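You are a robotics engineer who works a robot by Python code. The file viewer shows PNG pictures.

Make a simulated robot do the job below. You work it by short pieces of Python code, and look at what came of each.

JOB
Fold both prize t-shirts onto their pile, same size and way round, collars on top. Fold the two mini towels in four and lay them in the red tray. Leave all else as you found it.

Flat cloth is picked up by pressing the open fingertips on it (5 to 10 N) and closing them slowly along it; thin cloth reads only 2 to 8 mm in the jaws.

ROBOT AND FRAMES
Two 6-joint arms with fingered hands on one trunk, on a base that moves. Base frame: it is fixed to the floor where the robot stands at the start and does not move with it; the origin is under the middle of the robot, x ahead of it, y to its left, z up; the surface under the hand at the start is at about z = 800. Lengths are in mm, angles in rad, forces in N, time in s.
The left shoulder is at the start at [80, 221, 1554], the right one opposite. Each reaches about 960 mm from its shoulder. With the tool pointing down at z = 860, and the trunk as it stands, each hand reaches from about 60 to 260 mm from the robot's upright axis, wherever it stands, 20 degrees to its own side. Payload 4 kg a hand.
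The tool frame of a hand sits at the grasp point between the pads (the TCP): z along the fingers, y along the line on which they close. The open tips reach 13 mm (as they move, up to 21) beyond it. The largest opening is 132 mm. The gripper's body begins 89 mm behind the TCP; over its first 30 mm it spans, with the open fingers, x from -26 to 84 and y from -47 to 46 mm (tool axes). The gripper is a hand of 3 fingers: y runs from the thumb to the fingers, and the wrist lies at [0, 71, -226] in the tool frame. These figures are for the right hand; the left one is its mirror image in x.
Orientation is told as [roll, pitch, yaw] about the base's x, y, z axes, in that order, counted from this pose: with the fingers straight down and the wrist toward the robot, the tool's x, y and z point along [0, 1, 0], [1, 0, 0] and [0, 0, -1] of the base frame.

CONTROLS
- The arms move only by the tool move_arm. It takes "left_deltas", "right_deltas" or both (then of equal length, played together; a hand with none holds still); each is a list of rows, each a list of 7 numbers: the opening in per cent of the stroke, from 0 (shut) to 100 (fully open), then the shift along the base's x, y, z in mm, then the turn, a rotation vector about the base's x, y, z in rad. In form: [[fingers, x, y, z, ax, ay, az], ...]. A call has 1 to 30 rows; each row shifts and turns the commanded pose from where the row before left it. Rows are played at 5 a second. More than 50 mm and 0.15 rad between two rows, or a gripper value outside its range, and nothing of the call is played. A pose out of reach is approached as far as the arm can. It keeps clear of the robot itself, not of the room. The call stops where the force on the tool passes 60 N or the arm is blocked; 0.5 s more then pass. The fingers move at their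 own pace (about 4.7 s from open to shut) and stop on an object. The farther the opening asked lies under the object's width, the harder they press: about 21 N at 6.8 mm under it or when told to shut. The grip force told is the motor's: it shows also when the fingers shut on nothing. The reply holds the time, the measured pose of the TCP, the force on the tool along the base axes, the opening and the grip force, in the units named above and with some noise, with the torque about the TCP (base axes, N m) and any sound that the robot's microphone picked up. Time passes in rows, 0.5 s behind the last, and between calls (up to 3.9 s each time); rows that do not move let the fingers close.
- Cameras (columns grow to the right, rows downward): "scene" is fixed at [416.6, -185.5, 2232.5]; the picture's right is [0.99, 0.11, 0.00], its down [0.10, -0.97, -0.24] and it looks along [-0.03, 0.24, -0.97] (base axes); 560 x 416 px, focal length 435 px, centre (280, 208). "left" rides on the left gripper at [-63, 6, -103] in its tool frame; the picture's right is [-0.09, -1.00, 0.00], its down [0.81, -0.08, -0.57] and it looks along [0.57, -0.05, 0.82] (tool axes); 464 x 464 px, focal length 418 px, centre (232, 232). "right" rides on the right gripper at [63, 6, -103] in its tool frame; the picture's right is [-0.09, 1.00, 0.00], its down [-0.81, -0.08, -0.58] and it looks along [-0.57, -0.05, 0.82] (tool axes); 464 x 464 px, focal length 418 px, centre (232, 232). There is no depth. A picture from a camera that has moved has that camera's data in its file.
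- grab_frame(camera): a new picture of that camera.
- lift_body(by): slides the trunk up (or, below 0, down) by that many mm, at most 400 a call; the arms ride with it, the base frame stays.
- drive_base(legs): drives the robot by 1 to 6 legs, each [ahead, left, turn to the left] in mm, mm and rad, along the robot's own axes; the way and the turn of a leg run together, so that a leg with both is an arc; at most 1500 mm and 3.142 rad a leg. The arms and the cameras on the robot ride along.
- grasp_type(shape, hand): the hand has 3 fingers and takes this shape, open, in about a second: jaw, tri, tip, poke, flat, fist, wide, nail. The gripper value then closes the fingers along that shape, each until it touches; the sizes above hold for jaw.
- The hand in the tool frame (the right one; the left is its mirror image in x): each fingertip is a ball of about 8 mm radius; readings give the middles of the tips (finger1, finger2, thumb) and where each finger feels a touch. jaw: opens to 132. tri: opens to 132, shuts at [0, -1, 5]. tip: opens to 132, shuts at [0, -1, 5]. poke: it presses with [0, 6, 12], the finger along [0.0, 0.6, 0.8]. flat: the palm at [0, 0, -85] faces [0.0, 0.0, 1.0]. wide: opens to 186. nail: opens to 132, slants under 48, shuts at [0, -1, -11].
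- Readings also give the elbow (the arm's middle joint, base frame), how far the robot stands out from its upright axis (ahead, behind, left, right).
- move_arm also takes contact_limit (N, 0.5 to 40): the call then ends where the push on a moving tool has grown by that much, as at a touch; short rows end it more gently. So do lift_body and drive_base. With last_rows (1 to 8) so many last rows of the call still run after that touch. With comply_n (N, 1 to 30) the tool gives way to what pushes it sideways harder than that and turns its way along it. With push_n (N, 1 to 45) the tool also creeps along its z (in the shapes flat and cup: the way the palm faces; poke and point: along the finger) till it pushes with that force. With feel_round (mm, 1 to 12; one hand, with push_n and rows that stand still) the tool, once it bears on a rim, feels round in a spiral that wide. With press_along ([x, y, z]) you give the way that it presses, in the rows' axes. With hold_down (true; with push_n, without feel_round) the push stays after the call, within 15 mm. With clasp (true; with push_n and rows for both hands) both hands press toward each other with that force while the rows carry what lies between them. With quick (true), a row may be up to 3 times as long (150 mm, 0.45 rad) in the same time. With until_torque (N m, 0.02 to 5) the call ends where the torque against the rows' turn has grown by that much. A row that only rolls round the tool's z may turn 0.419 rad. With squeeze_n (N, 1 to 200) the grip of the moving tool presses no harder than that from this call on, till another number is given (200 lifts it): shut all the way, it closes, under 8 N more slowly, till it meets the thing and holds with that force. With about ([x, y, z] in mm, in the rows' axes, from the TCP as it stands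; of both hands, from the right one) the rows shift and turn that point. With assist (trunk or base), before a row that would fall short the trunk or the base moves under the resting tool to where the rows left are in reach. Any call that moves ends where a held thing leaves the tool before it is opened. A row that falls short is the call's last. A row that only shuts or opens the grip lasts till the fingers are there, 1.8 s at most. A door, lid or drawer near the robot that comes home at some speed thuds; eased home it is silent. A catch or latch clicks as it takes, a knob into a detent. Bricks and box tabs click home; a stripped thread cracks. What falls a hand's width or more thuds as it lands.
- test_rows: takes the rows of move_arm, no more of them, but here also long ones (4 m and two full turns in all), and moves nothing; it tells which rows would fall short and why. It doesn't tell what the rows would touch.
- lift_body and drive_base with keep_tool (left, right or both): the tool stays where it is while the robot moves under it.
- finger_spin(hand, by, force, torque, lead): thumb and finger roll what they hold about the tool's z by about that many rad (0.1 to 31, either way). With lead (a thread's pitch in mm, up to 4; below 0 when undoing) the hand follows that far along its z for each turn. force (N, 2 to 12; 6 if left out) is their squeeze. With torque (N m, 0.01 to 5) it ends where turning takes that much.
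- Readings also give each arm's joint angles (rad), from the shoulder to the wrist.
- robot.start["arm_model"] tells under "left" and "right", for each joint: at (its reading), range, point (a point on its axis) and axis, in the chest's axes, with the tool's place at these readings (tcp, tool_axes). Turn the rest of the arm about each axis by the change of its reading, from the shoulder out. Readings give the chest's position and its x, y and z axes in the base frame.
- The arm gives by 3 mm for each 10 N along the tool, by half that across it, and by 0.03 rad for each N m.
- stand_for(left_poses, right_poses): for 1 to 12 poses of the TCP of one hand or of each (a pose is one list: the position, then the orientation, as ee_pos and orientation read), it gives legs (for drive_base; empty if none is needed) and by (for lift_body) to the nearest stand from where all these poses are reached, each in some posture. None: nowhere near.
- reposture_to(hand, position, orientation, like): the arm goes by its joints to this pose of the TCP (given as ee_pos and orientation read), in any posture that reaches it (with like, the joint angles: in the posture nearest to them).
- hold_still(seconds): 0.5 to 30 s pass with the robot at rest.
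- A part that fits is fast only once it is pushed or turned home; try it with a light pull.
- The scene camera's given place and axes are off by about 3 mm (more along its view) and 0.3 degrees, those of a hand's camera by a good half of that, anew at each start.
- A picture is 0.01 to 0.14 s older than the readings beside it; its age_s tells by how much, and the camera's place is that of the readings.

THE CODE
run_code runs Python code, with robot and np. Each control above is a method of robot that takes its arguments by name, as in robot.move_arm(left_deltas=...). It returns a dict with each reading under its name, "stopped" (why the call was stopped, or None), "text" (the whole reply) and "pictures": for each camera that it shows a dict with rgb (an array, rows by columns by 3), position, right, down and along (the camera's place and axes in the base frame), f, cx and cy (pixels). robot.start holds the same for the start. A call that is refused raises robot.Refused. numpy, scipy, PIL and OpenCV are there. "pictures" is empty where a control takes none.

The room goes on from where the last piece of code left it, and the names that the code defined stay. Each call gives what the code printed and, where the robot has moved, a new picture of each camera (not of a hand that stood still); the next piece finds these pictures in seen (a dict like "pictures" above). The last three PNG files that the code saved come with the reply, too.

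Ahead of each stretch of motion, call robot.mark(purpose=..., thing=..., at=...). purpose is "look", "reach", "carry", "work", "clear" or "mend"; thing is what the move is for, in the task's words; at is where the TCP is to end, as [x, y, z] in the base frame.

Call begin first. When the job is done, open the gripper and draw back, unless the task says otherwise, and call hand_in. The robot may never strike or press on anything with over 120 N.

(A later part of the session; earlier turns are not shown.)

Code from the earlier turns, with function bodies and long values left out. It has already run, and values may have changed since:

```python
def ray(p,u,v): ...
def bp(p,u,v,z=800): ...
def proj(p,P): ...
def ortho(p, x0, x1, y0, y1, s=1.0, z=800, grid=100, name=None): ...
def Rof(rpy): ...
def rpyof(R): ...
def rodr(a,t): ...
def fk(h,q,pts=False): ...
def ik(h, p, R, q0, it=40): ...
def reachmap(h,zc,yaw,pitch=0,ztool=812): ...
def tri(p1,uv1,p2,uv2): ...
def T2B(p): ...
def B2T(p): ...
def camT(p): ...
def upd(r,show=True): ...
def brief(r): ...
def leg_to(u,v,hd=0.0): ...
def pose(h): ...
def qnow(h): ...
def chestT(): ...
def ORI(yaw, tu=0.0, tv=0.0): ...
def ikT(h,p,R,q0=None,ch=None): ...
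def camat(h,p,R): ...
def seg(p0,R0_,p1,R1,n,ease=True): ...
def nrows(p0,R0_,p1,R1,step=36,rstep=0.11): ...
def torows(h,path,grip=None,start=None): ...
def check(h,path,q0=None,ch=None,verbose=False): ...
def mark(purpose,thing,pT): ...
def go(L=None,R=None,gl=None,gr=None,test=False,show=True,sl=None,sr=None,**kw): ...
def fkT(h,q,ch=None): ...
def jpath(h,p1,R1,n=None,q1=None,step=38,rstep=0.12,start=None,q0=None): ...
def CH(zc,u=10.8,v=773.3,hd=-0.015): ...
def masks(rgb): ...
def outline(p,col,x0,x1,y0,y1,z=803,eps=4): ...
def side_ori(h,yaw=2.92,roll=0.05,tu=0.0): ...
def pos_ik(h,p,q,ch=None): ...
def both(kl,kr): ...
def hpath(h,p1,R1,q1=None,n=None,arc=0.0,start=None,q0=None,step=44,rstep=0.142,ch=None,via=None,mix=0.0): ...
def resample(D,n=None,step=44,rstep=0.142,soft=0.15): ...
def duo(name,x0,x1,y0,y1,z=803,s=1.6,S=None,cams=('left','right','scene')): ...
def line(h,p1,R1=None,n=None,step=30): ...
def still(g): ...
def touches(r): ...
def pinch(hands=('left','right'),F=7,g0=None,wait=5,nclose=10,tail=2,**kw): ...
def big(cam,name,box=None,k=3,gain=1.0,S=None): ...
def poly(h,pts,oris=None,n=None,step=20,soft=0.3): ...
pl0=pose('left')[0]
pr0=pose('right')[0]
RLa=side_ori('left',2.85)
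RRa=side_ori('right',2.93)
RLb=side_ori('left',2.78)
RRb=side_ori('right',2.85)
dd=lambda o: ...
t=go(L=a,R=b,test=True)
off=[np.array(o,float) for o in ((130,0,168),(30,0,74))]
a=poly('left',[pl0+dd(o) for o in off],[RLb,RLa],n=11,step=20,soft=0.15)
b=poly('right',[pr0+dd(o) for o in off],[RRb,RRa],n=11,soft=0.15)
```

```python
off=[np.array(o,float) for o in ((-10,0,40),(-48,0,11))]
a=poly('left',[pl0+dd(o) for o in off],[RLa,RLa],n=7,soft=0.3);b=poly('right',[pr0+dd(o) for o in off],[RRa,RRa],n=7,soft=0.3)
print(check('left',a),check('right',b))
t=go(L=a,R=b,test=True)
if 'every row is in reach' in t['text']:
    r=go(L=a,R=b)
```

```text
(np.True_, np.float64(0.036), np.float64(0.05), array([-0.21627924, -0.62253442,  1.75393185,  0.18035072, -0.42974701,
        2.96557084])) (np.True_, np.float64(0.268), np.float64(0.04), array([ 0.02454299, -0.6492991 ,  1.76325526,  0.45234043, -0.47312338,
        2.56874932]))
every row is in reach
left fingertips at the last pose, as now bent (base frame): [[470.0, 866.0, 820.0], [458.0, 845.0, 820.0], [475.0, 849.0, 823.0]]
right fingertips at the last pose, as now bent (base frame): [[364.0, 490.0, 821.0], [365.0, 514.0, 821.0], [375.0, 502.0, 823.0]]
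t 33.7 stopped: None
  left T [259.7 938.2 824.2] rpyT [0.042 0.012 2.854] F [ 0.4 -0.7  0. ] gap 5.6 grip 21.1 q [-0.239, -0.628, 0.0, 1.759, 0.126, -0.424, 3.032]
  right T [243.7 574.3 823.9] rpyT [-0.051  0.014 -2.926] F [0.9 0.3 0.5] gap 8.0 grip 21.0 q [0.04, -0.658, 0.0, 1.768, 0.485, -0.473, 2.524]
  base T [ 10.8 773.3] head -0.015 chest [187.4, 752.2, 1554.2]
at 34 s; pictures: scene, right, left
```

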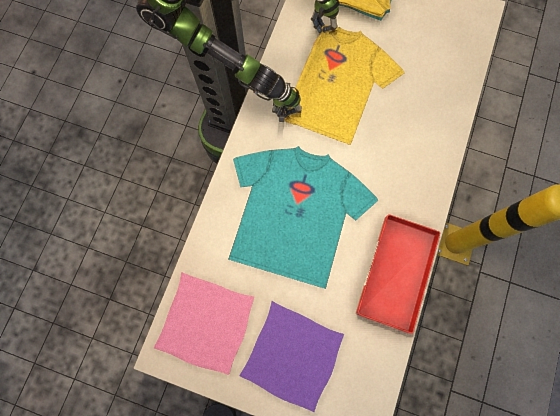

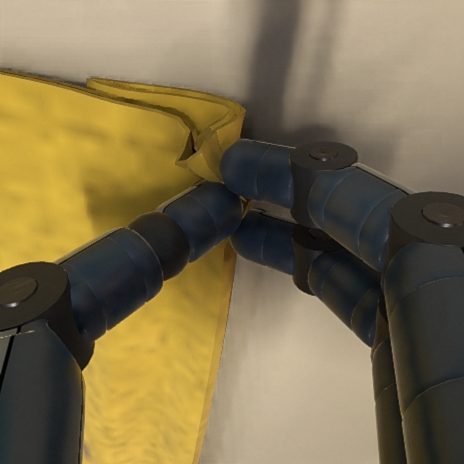

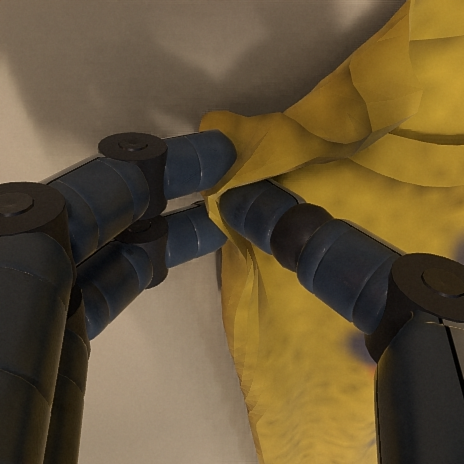

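```python
def rel_path(h,offs):
    p0,R0_=pose(h); return [(p0+np.array(o,float),R0_) for o in offs]
offs=[(-1,0,0),(-3,0,0),(-6,0,1),(-8,0,4),(-8,0,16),(-2,0,40)]
gs=[8,15,21,26,30,34]
a=rel_path('left',offs);b=rel_path('right',offs)
pL=np.array([428,930,900.]);pR=np.array([412,572,900.])
RL2=side_ori('left',2.95);RR2=side_ori('right',3.02)
a+=resample([a[-1],(a[-1][0]+[30,0,30],a[-1][1]),(pL,RL2)],n=6,soft=0.3);b+=resample([b[-1],(b[-1][0]+[30,0,30],b[-1][1]),(pR,RR2)],n=6,soft=0.3)
gs+= [34]*6
print(check('left',a),check('right',b))
t=go(L=a,R=b,gl=gs,gr=gs,test=True)
mark('clear','yellow t-shirt, near fold',a[5][0])
r=go(L=a[:6],R=b[:6],gl=gs[:6],gr=gs[:6])
mark('reach','yellow t-shirt, far fold line',pL)
r=go(L=a[6:],R=b[6:],gl=gs[6:],gr=gs[6:])
```

```text
(np.True_, np.float64(-0.069), np.float64(0.09), array([-0.12587335, -0.27583377,  1.78227237,  0.09573387, -0.80584349,
        3.07097993])) (np.True_, np.float64(0.034), np.float64(0.09), array([-0.01681124, -0.30609119,  1.80721741,  0.16114594, -0.81383983,
        2.96834712]))
left hand would fall short: row 12 (row 12: joint 6 at its end (1 is at the shoulder); short by 25.0 mm and 0.035 rad; no clear posture reaches the last pose from here; it does with the base 71.0 mm ahead and 71.0 to the left; it does with the tool turned by [-0.105, -0.244, 0.017] rad about the base axes; with assist the robot looks for a place from which the rows are in reach)
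left fingertips at the last pose, as now bent (base frame): [[630.0, 819.0, 896.0], [620.0, 797.0, 896.0], [637.0, 803.0, 899.0]]
right fingertips at the last pose, as now bent (base frame): [[526.0, 450.0, 897.0], [529.0, 473.0, 897.0], [539.0, 460.0, 899.0]]
t 35.6 stopped: None
  left T [258.  938.7 864.2] rpyT [0.045 0.014 2.852] F [-0.1 -0.4 -0.6] gap 42.4 grip 0.0 q [-0.227, -0.686, 0.0, 1.911, 0.129, -0.52, 3.025]
  right T [241.6 574.3 864. ] rpyT [-0.049  0.012 -2.927] F [ 0.1  0.  -0.2] gap 44.0 grip 0.0 q [0.038, -0.716, 0.0, 1.92, 0.41, -0.559, 2.609]
  base T [ 10.8 773.3] head -0.015 chest [187.5, 752.0, 1554.2]
t 37.1 stopped: None
  left T [382.9 933.7 897.9] rpyT [0.056 0.007 2.906] F [0.  0.  0.2] gap 42.4 grip 0.1 q [-0.122, -0.401, 0.0, 1.874, 0.148, -0.777, 2.998]
  right T [388.  572.3 898.2] rpyT [-0.051  0.004 -3.003] F [-0.5 -0.   0.1] gap 44.0 grip 0.0 q [-0.012, -0.379, 0.0, 1.861, 0.183, -0.798, 2.934]
  base T [ 10.8 773.3] head -0.015 chest [188.5, 751.7, 1554.2]
at 37 s; pictures: scene, right, left
```

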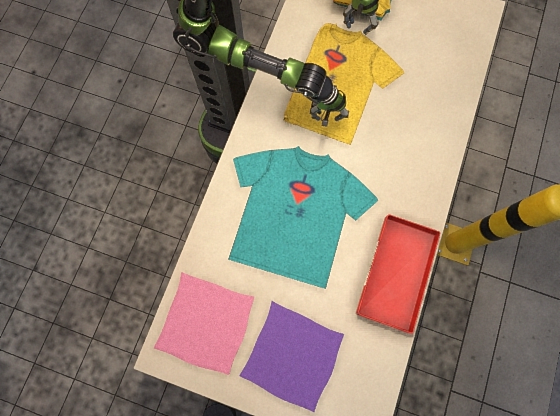

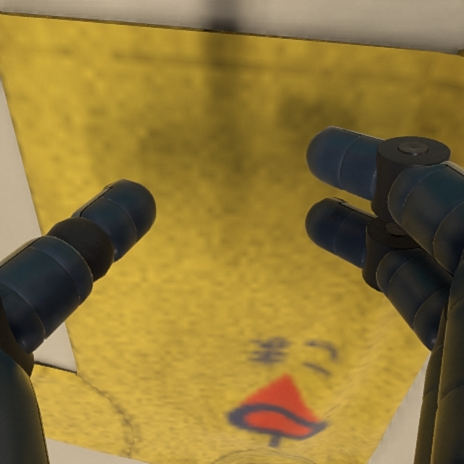

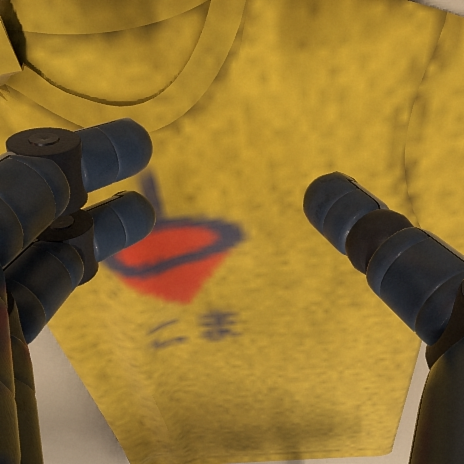

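```python
S4=dict(seen)
duo('o0.png',180,640,500,1030,z=805,s=2,cams=('left','right'))
ortho(camT(seen['scene']),150,650,480,1100,2,z=805,name='o2.png',grid=50)
```

```text
at 37 s; pictures: o0.png, o2.png
```

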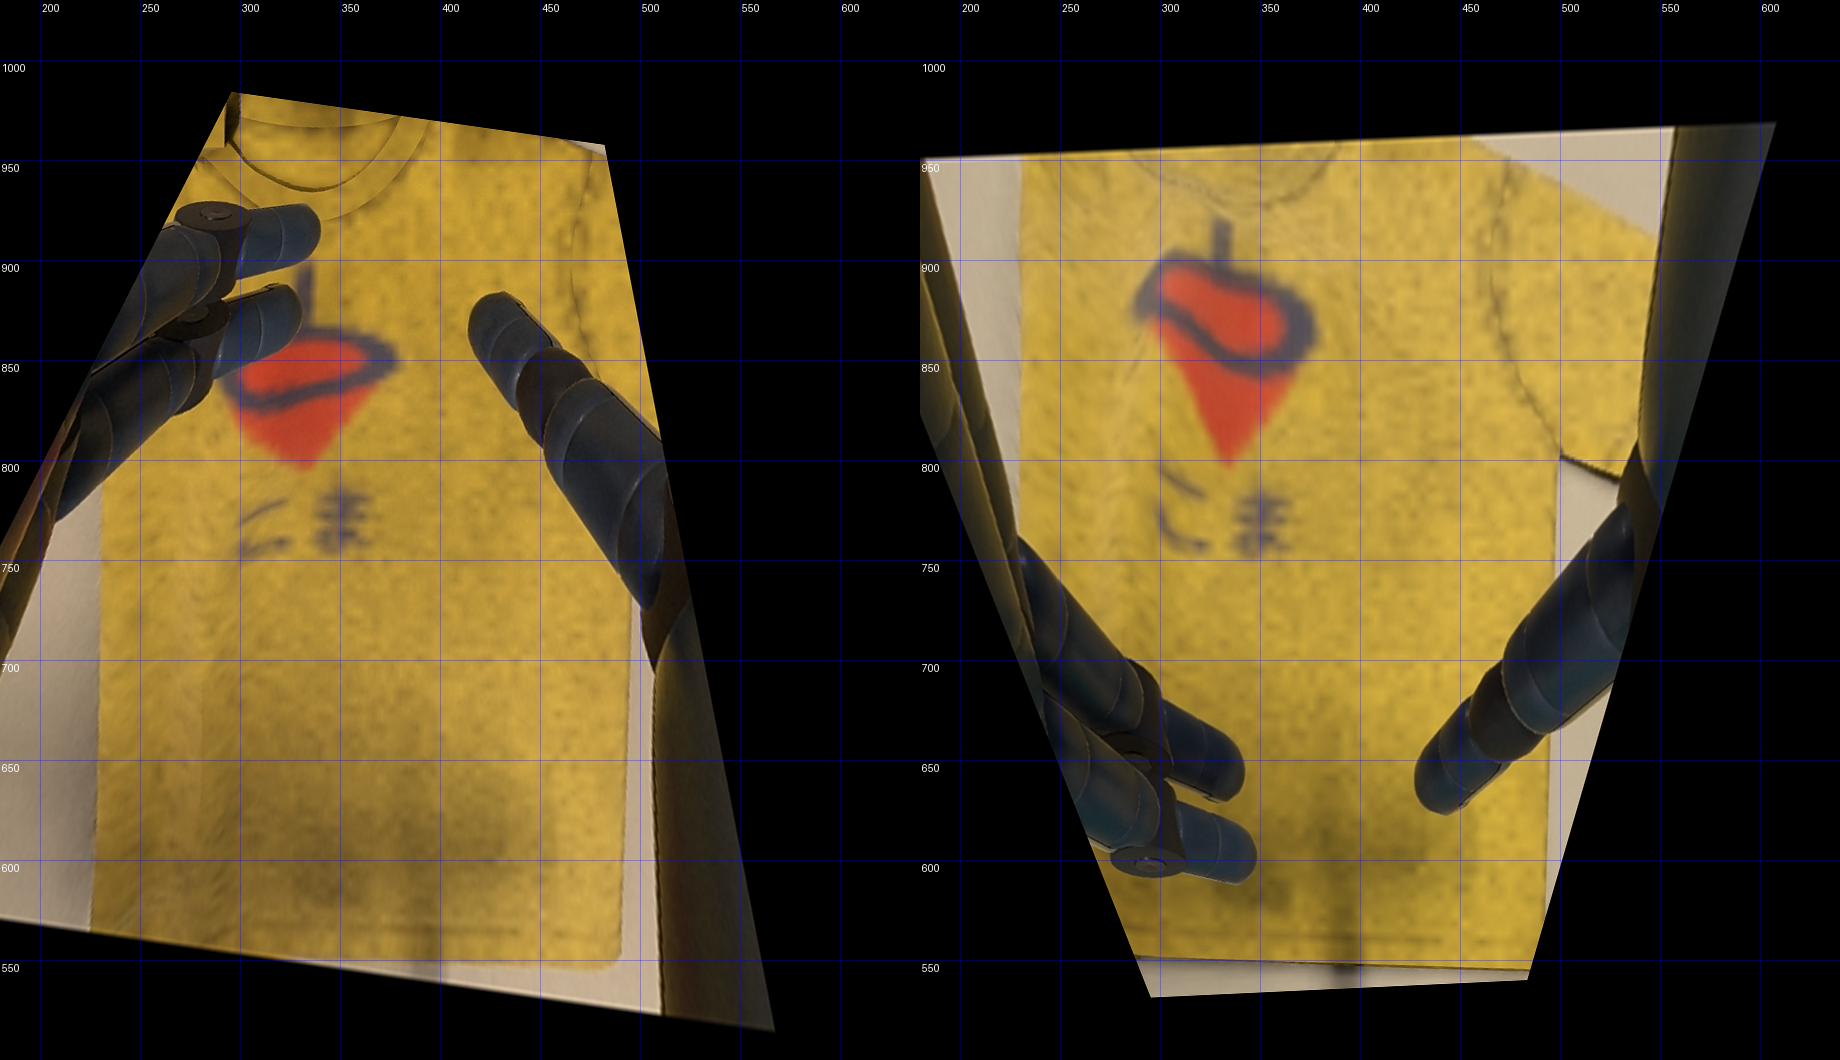

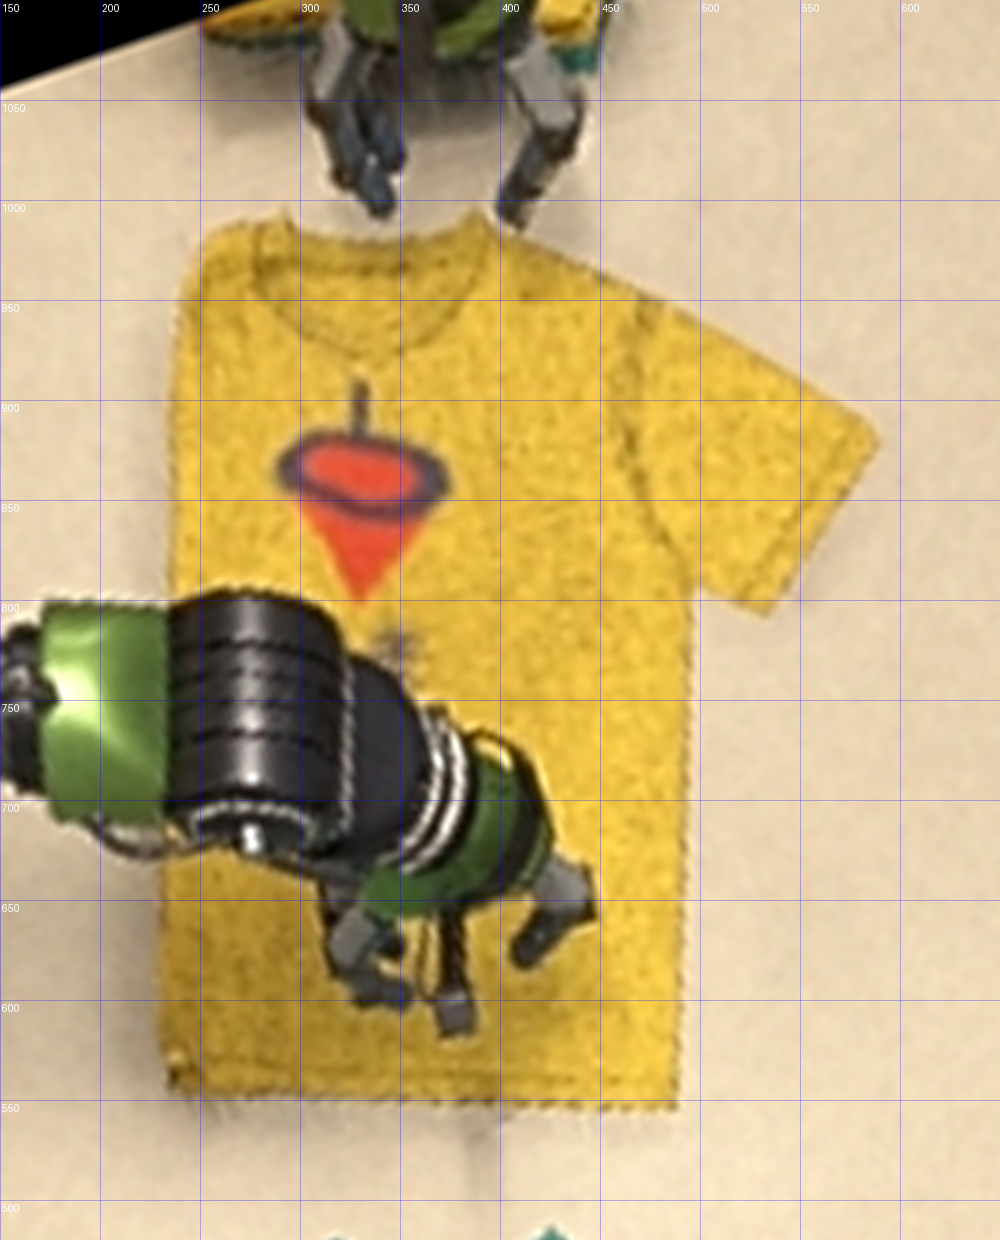

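```python
def safe_go(L=None,R=None,gl=None,gr=None,**kw):
    for h,P in (('left',L),('right',R)):
        if P is not None: print(h,check(h,P)[:3])
    a={}
    if L is not None: a['left_deltas']=torows('left',L,gl)
    if R is not None: a['right_deltas']=torows('right',R,gr)
    t=robot.test_rows(**a)
    if 'every row is in reach' not in t['text']:
        print(t['text']); raise RuntimeError('not in reach')
    return go(L=L,R=R,gl=gl,gr=gr,**kw)
gL=np.array([423,933,821.]);gR=np.array([412,573,821.])
RL2=side_ori('left',2.90);RR2=side_ori('right',3.0)
mark('reach','yellow t-shirt, far fold line',gL)
a=poly('left',[gL+[-8,0,35],gL],[RL2,RL2],n=5);b=poly('right',[gR+[-5,0,35],gR],[RR2,RR2],n=5)
r=safe_go(a,b)
r=pinch(wait=4,nclose=9,tail=1)
```

```text
left (np.True_, np.float64(0.023), np.float64(0.08))
right (np.True_, np.float64(0.076), np.float64(0.08))
t 39.4 stopped: None
  left T [421.7 933.3 821.2] rpyT [0.051 0.014 2.906] F [-0.4 -0.1 -0.3] gap 42.4 grip 0.1 q [-0.106, -0.248, 0.0, 1.524, 0.204, -0.578, 2.918]
  right T [411.3 573.2 820.5] rpyT [-0.051  0.004 -3.003] F [ 0.4 -0.2  0.4] gap 44.0 grip 0.1 q [-0.016, -0.26, 0.0, 1.534, 0.232, -0.592, 2.873]
  base T [ 10.8 773.3] head -0.015 chest [189.2, 751.4, 1554.2]
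t 44.8 stopped: None
  left T [421.7 933.  813. ] rpyT [0.042 0.019 2.906] F [-1.2 -0.1  7.1] gap 9.2 grip 20.9 q [-0.115, -0.239, 0.0, 1.489, 0.19, -0.546, 2.927]
  right T [411.4 573.5 812.9] rpyT [-0.049  0.007 -3.003] F [-0.1 -0.3  6.3] gap 8.8 grip 21.1 q [-0.019, -0.25, 0.0, 1.499, 0.236, -0.565, 2.868]
  base T [ 10.8 773.3] head -0.015 chest [187.8, 751.6, 1554.3]
    left_fingertips: [[-12.0, 7.9, 2.3], [12.0, 6.6, 3.4], [0.4, -6.2, 0.7]]
    right_fingertips: [[12.0, 5.4, 2.1], [-12.2, 5.9, 3.1], [0.5, -6.0, -0.1]]
at 45 s; pictures: scene, right, left
```

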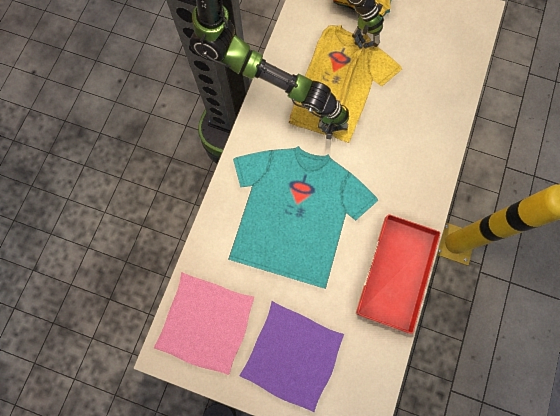

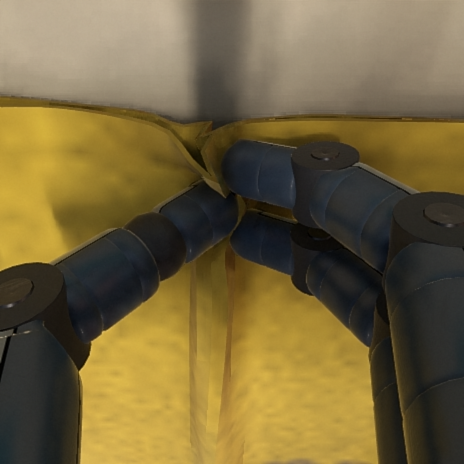

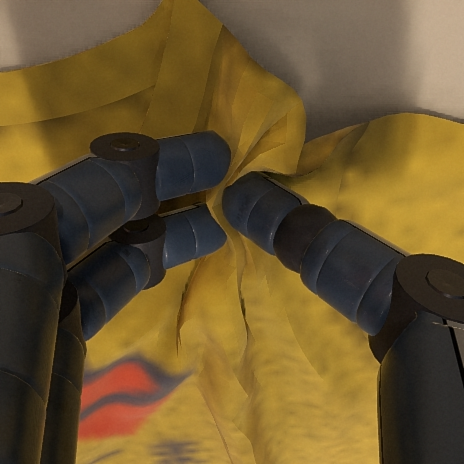

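```python
ortho(camT(seen['scene']),150,650,480,1100,2,z=805,name='o2.png',grid=50)
pl0=pose('left')[0];pr0=pose('right')[0]
off=[np.array(o,float) for o in ((0,0,12),(-10,0,42),(-35,0,85),(-75,0,130),(-120,0,165),(-160,0,183))]
yl=[2.9,2.88,2.84,2.8,2.76,2.72];yr=[3.0,2.98,2.96,2.93,2.9,2.88]
a=poly('left',[pl0+dd(o) for o in off],[side_ori('left',y) for y in yl],n=13,soft=0.25);b=poly('right',[pr0+dd(o) for o in off],[side_ori('right',y) for y in yr],n=13,soft=0.25)
mark('work','yellow t-shirt, fold far side under',a[-1][0])
r=safe_go(a,b)
```

```text
left (np.True_, np.float64(0.093), np.float64(0.08))
right (np.True_, np.float64(0.126), np.float64(0.08))
t 49.1 stopped: None
  left T [262.  937.5 993.2] rpyT [0.049 0.016 2.719] F [-0.5 -0.4 -0.7] gap 8.4 grip 21.2 q [-0.136, -0.77, 0.0, 2.33, 0.272, -0.892, 2.793]
  right T [251.2 578.1 992.3] rpyT [-0.049  0.016 -2.88 ] F [0.1 0.2 0. ] gap 7.6 grip 21.1 q [0.03, -0.798, 0.0, 2.337, 0.309, -0.883, 2.733]
  base T [ 10.8 773.3] head -0.015 chest [187.3, 752.1, 1554.2]
at 49 s; pictures: scene, right, left, o2.png
```

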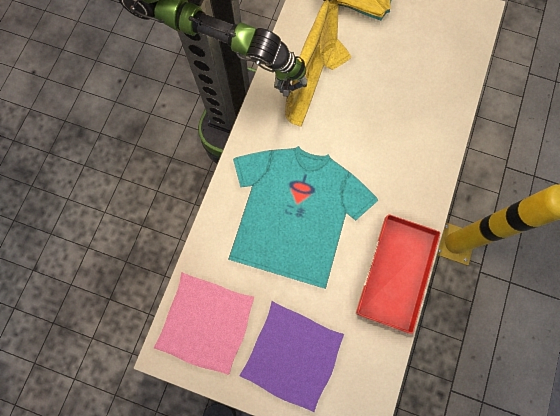

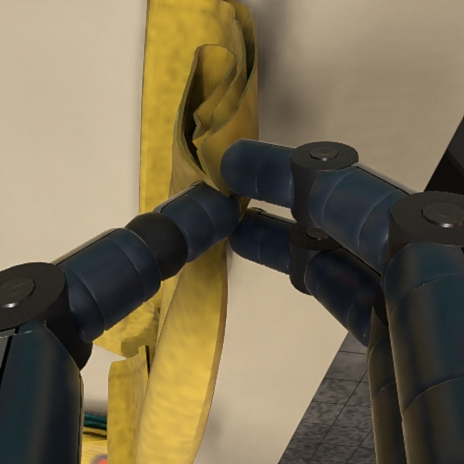

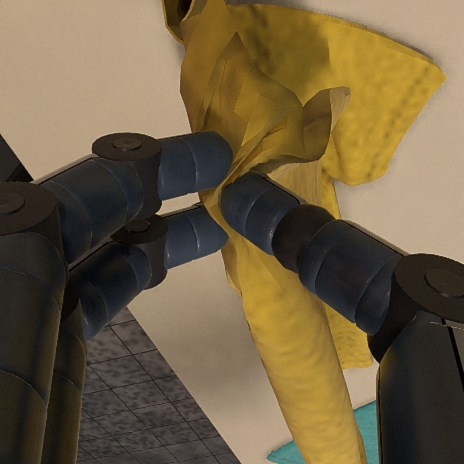

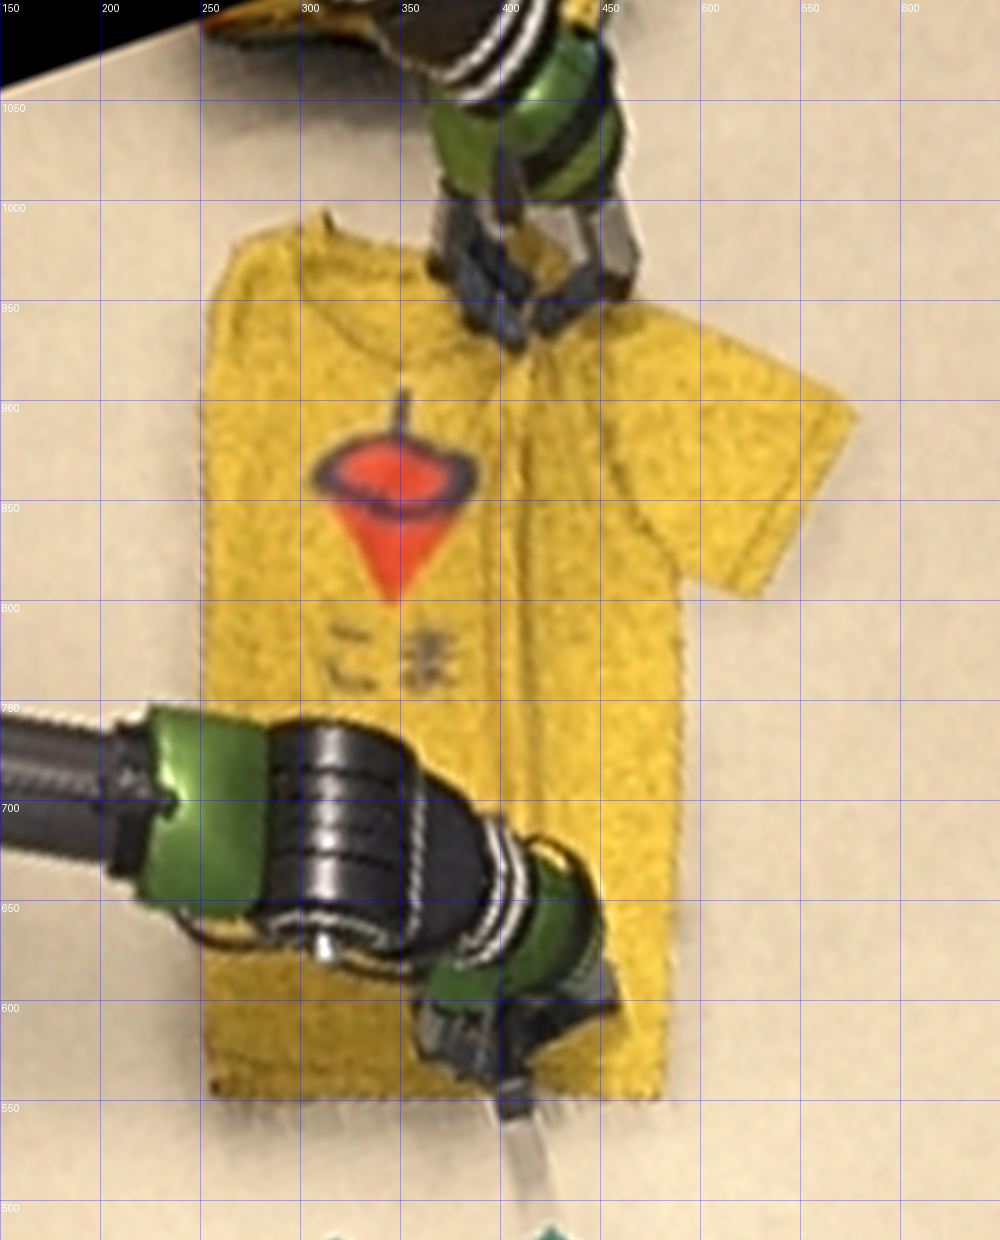

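```python
big('right','o0.png',gain=1.3);big('left','o1.png',gain=1.3)
ortho(camT(seen['scene']),150,550,480,1130,2,z=805,name='o2.png',grid=50)
```

```text
at 49 s; pictures: o0.png, o1.png, o2.png
```

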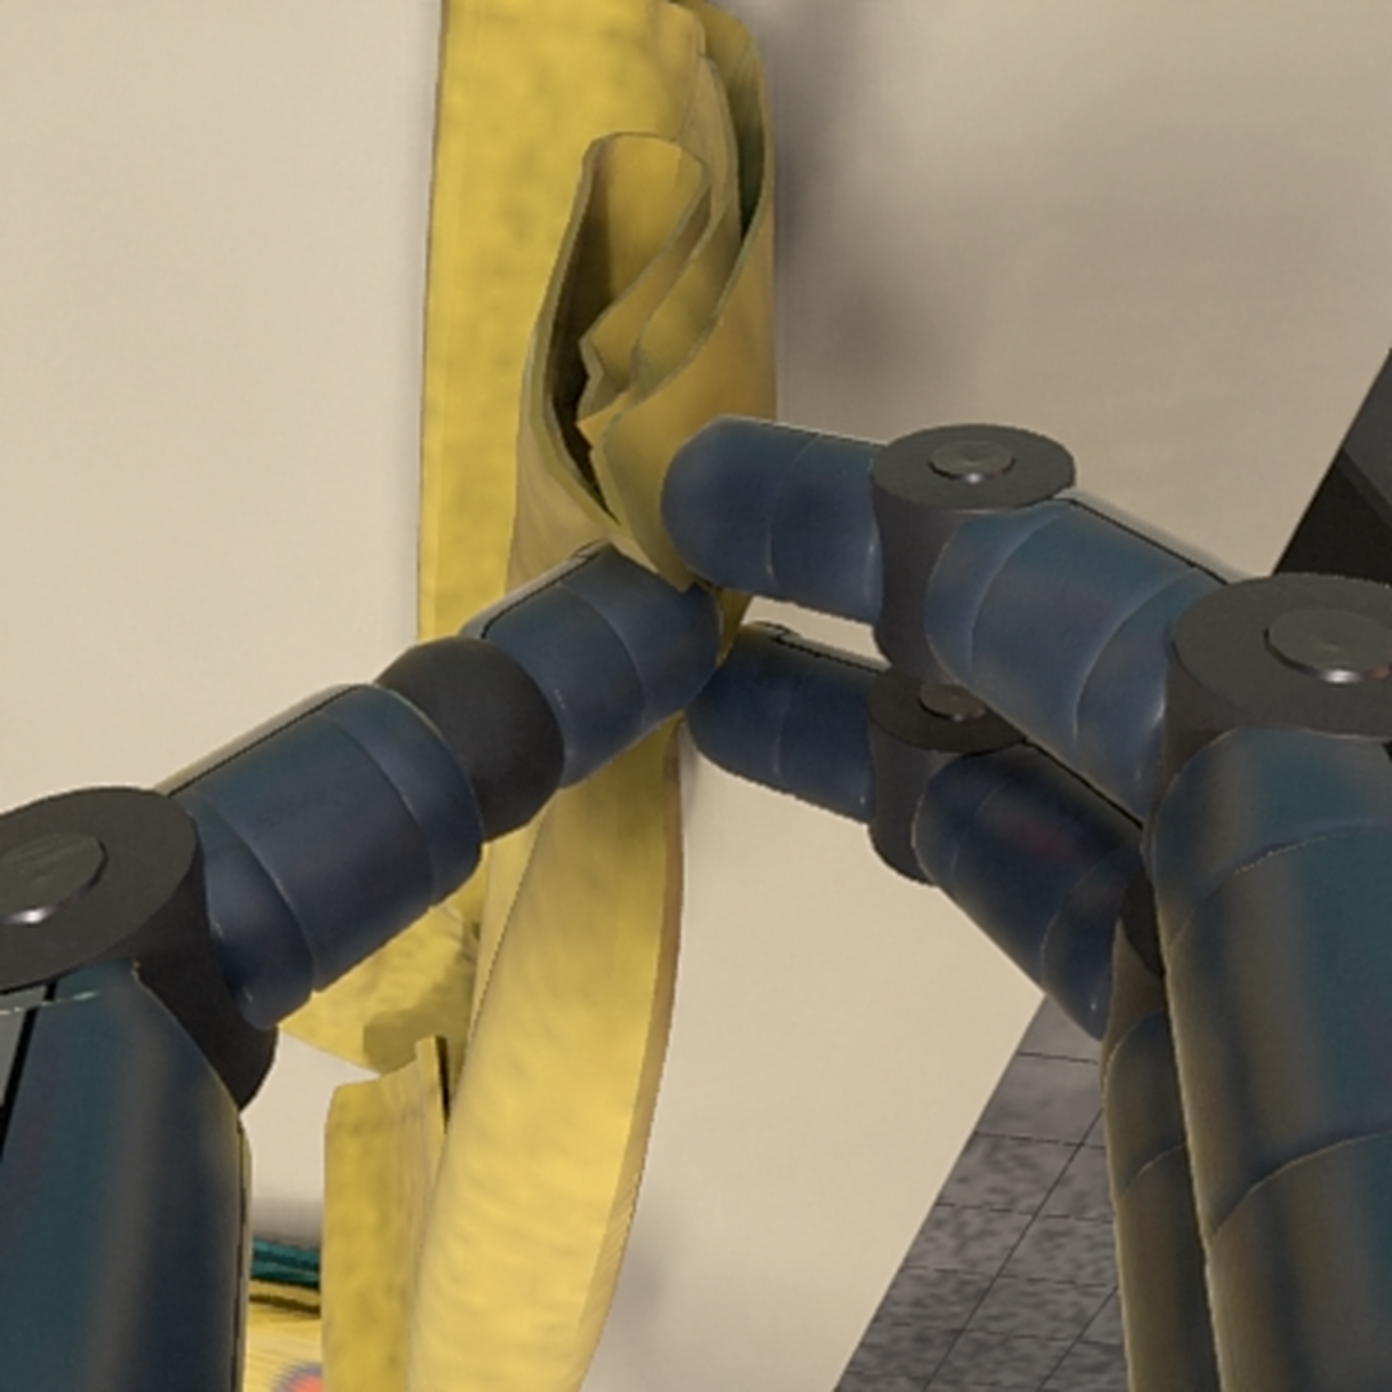

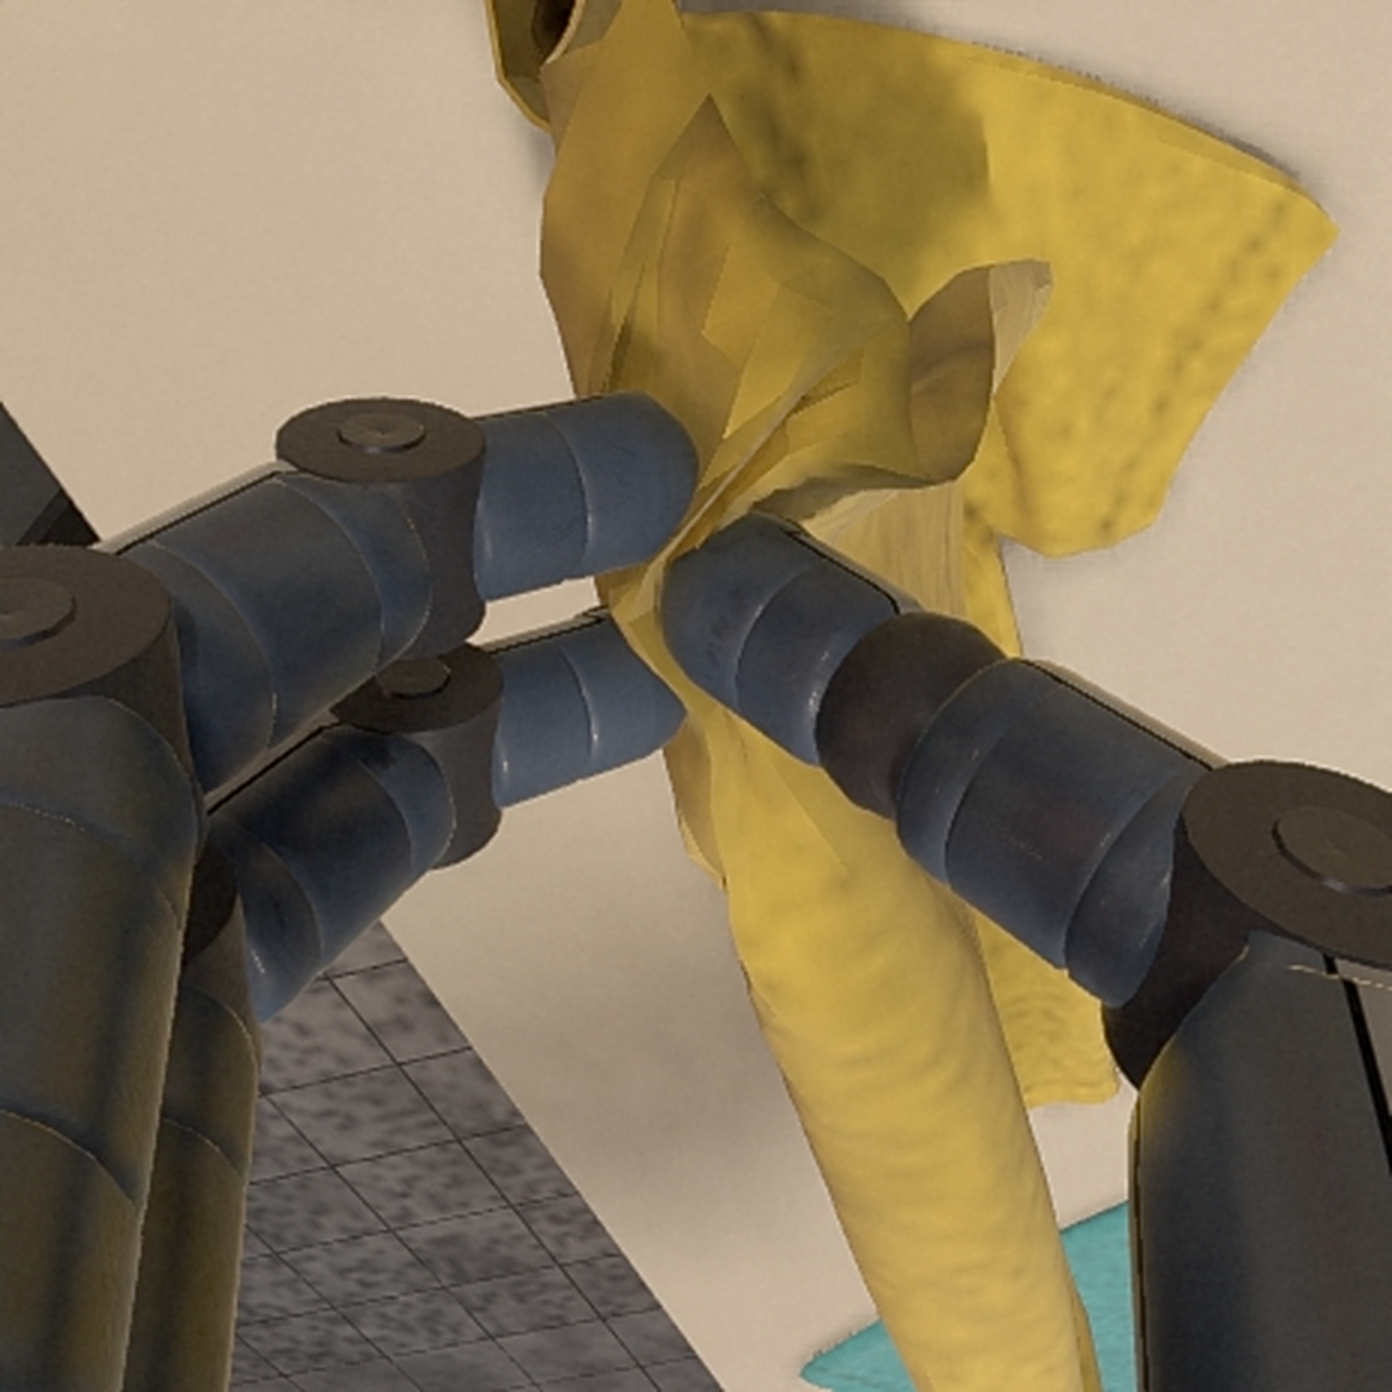

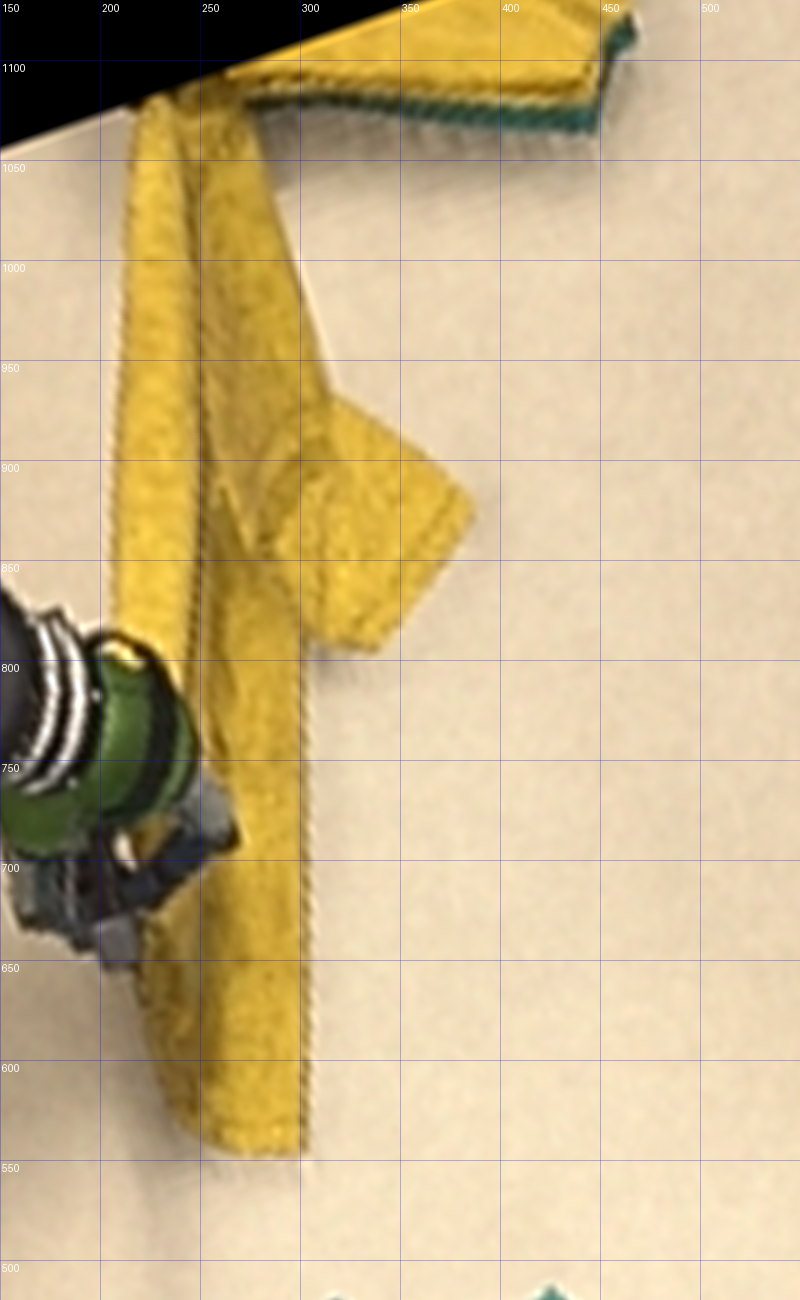

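```python
S5=dict(seen);cl=camT(S5['left']);cr=camT(S5['right']);cs=camT(S5['scene'])
uvs=lambda u,v,z=805: proj(cs,[u,v,z])
print('top tip L/R',tri(cl,(1047/3,268/3),cr,(333/3,1090/3)))
print('top tip L/S',tri(cl,(1047/3,268/3),cs,uvs(315,930)))
print('top tip R/S',tri(cr,(333/3,1090/3),cs,uvs(315,930)))
print('low tip R/S',tri(cr,(432/3,1038/3),cs,uvs(281,855)))
print('first sleeve tip',bp(cl,1338/3,232/3,803),bp(cl,1060/3,556/3,803),'hem corner',bp(cl,1115/3,1095/3,803),bp(cr,442/3,0,803))
print('crease',bp(cr,770/3,100/3,820),bp(cl,500/3,80/3,820))
```

```text
top tip L/R (array([324.94939444, 895.7428543 , 839.72499156]), array([323.33191916, 895.8100986 , 839.43169856]))
top tip L/S (array([323.38220664, 899.76911158, 849.29095595]), array([319.08423559, 898.79185297, 848.99814353]))
top tip R/S (array([324.82557605, 905.13530334, 833.3323843 ]), array([317.8726906 , 908.00819423, 836.02204248]))
low tip R/S (array([286.99210655, 809.23249671, 876.5223756 ]), array([289.2772441 , 808.49919354, 875.77229588]))
first sleeve tip [395.16196616 866.84666928 803.        ] [321.87235684 801.20860361 803.        ] hem corner [304.52248437 547.77402515 803.        ] [307.98025307 566.29952161 803.        ]
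crease [239.75182719 569.59107663 820.        ] [231.1474593  960.42117339 820.        ]
at 49 s; pictures: none, as the robot has not moved
```

```python
off=[np.array(o,float) for o in ((-188,0,152),)]
a=poly('left',[pl0+dd(o) for o in off],[side_ori('left',2.80,0.05,-0.4)],n=5,soft=0.3);b=poly('right',[pr0+dd(o) for o in off],[side_ori('right',2.9,0.05,-0.4)],n=5,soft=0.3)
r=safe_go(a,b)
```

```text
left (np.True_, np.float64(0.048), np.float64(0.1))
right (np.True_, np.float64(0.082), np.float64(0.11))
t 51.0 stopped: None
  left T [233.9 938.2 964.9] rpyT [ 0.19  -0.361  2.77 ] F [-0.4 -0.6  0.4] gap 8.4 grip 21.4 q [-0.105, -0.581, 0.0, 2.196, 0.232, -1.321, 2.965]
  right T [224.1 579.8 965.1] rpyT [-0.15  -0.375 -2.871] F [-0.1  0.3 -0.4] gap 7.6 grip 20.4 q [-0.012, -0.597, 0.0, 2.208, 0.204, -1.33, 2.922]
  base T [ 10.8 773.3] head -0.015 chest [188.0, 751.7, 1554.2]
at 51 s; pictures: scene, right, left
```

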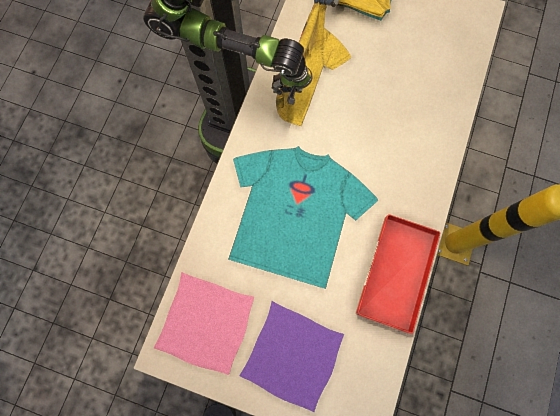

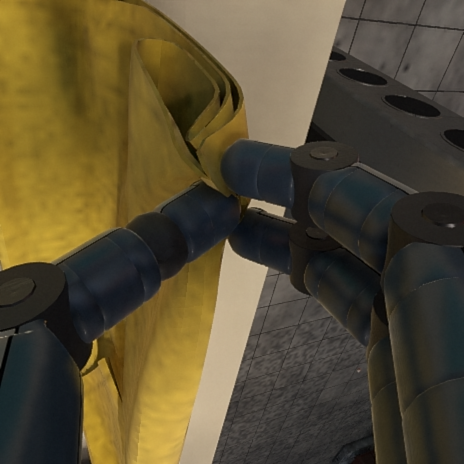

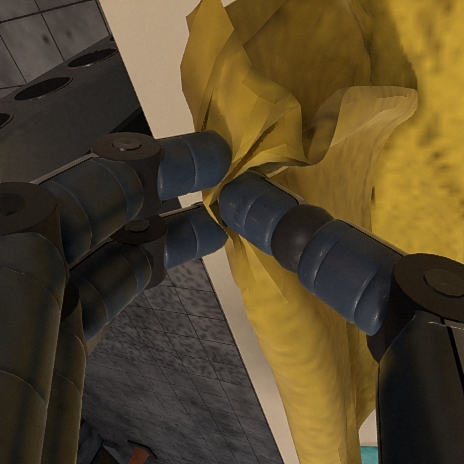

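```python
big('right','o0.png',gain=1.3);big('left','o1.png',gain=1.3)
ortho(camT(seen['scene']),150,550,480,1130,2,z=805,name='o2.png',grid=50)
cl=camT(seen['left']);cr=camT(seen['right']);cs=camT(seen['scene'])
for z in (805,815,825): print(bp(cl,416,92,z))
```

```text
[272.69950147 899.46447259 805.        ]
[273.32471076 903.76337227 815.        ]
[273.94992004 908.06227195 825.        ]
at 51 s; pictures: o0.png, o1.png, o2.png
```

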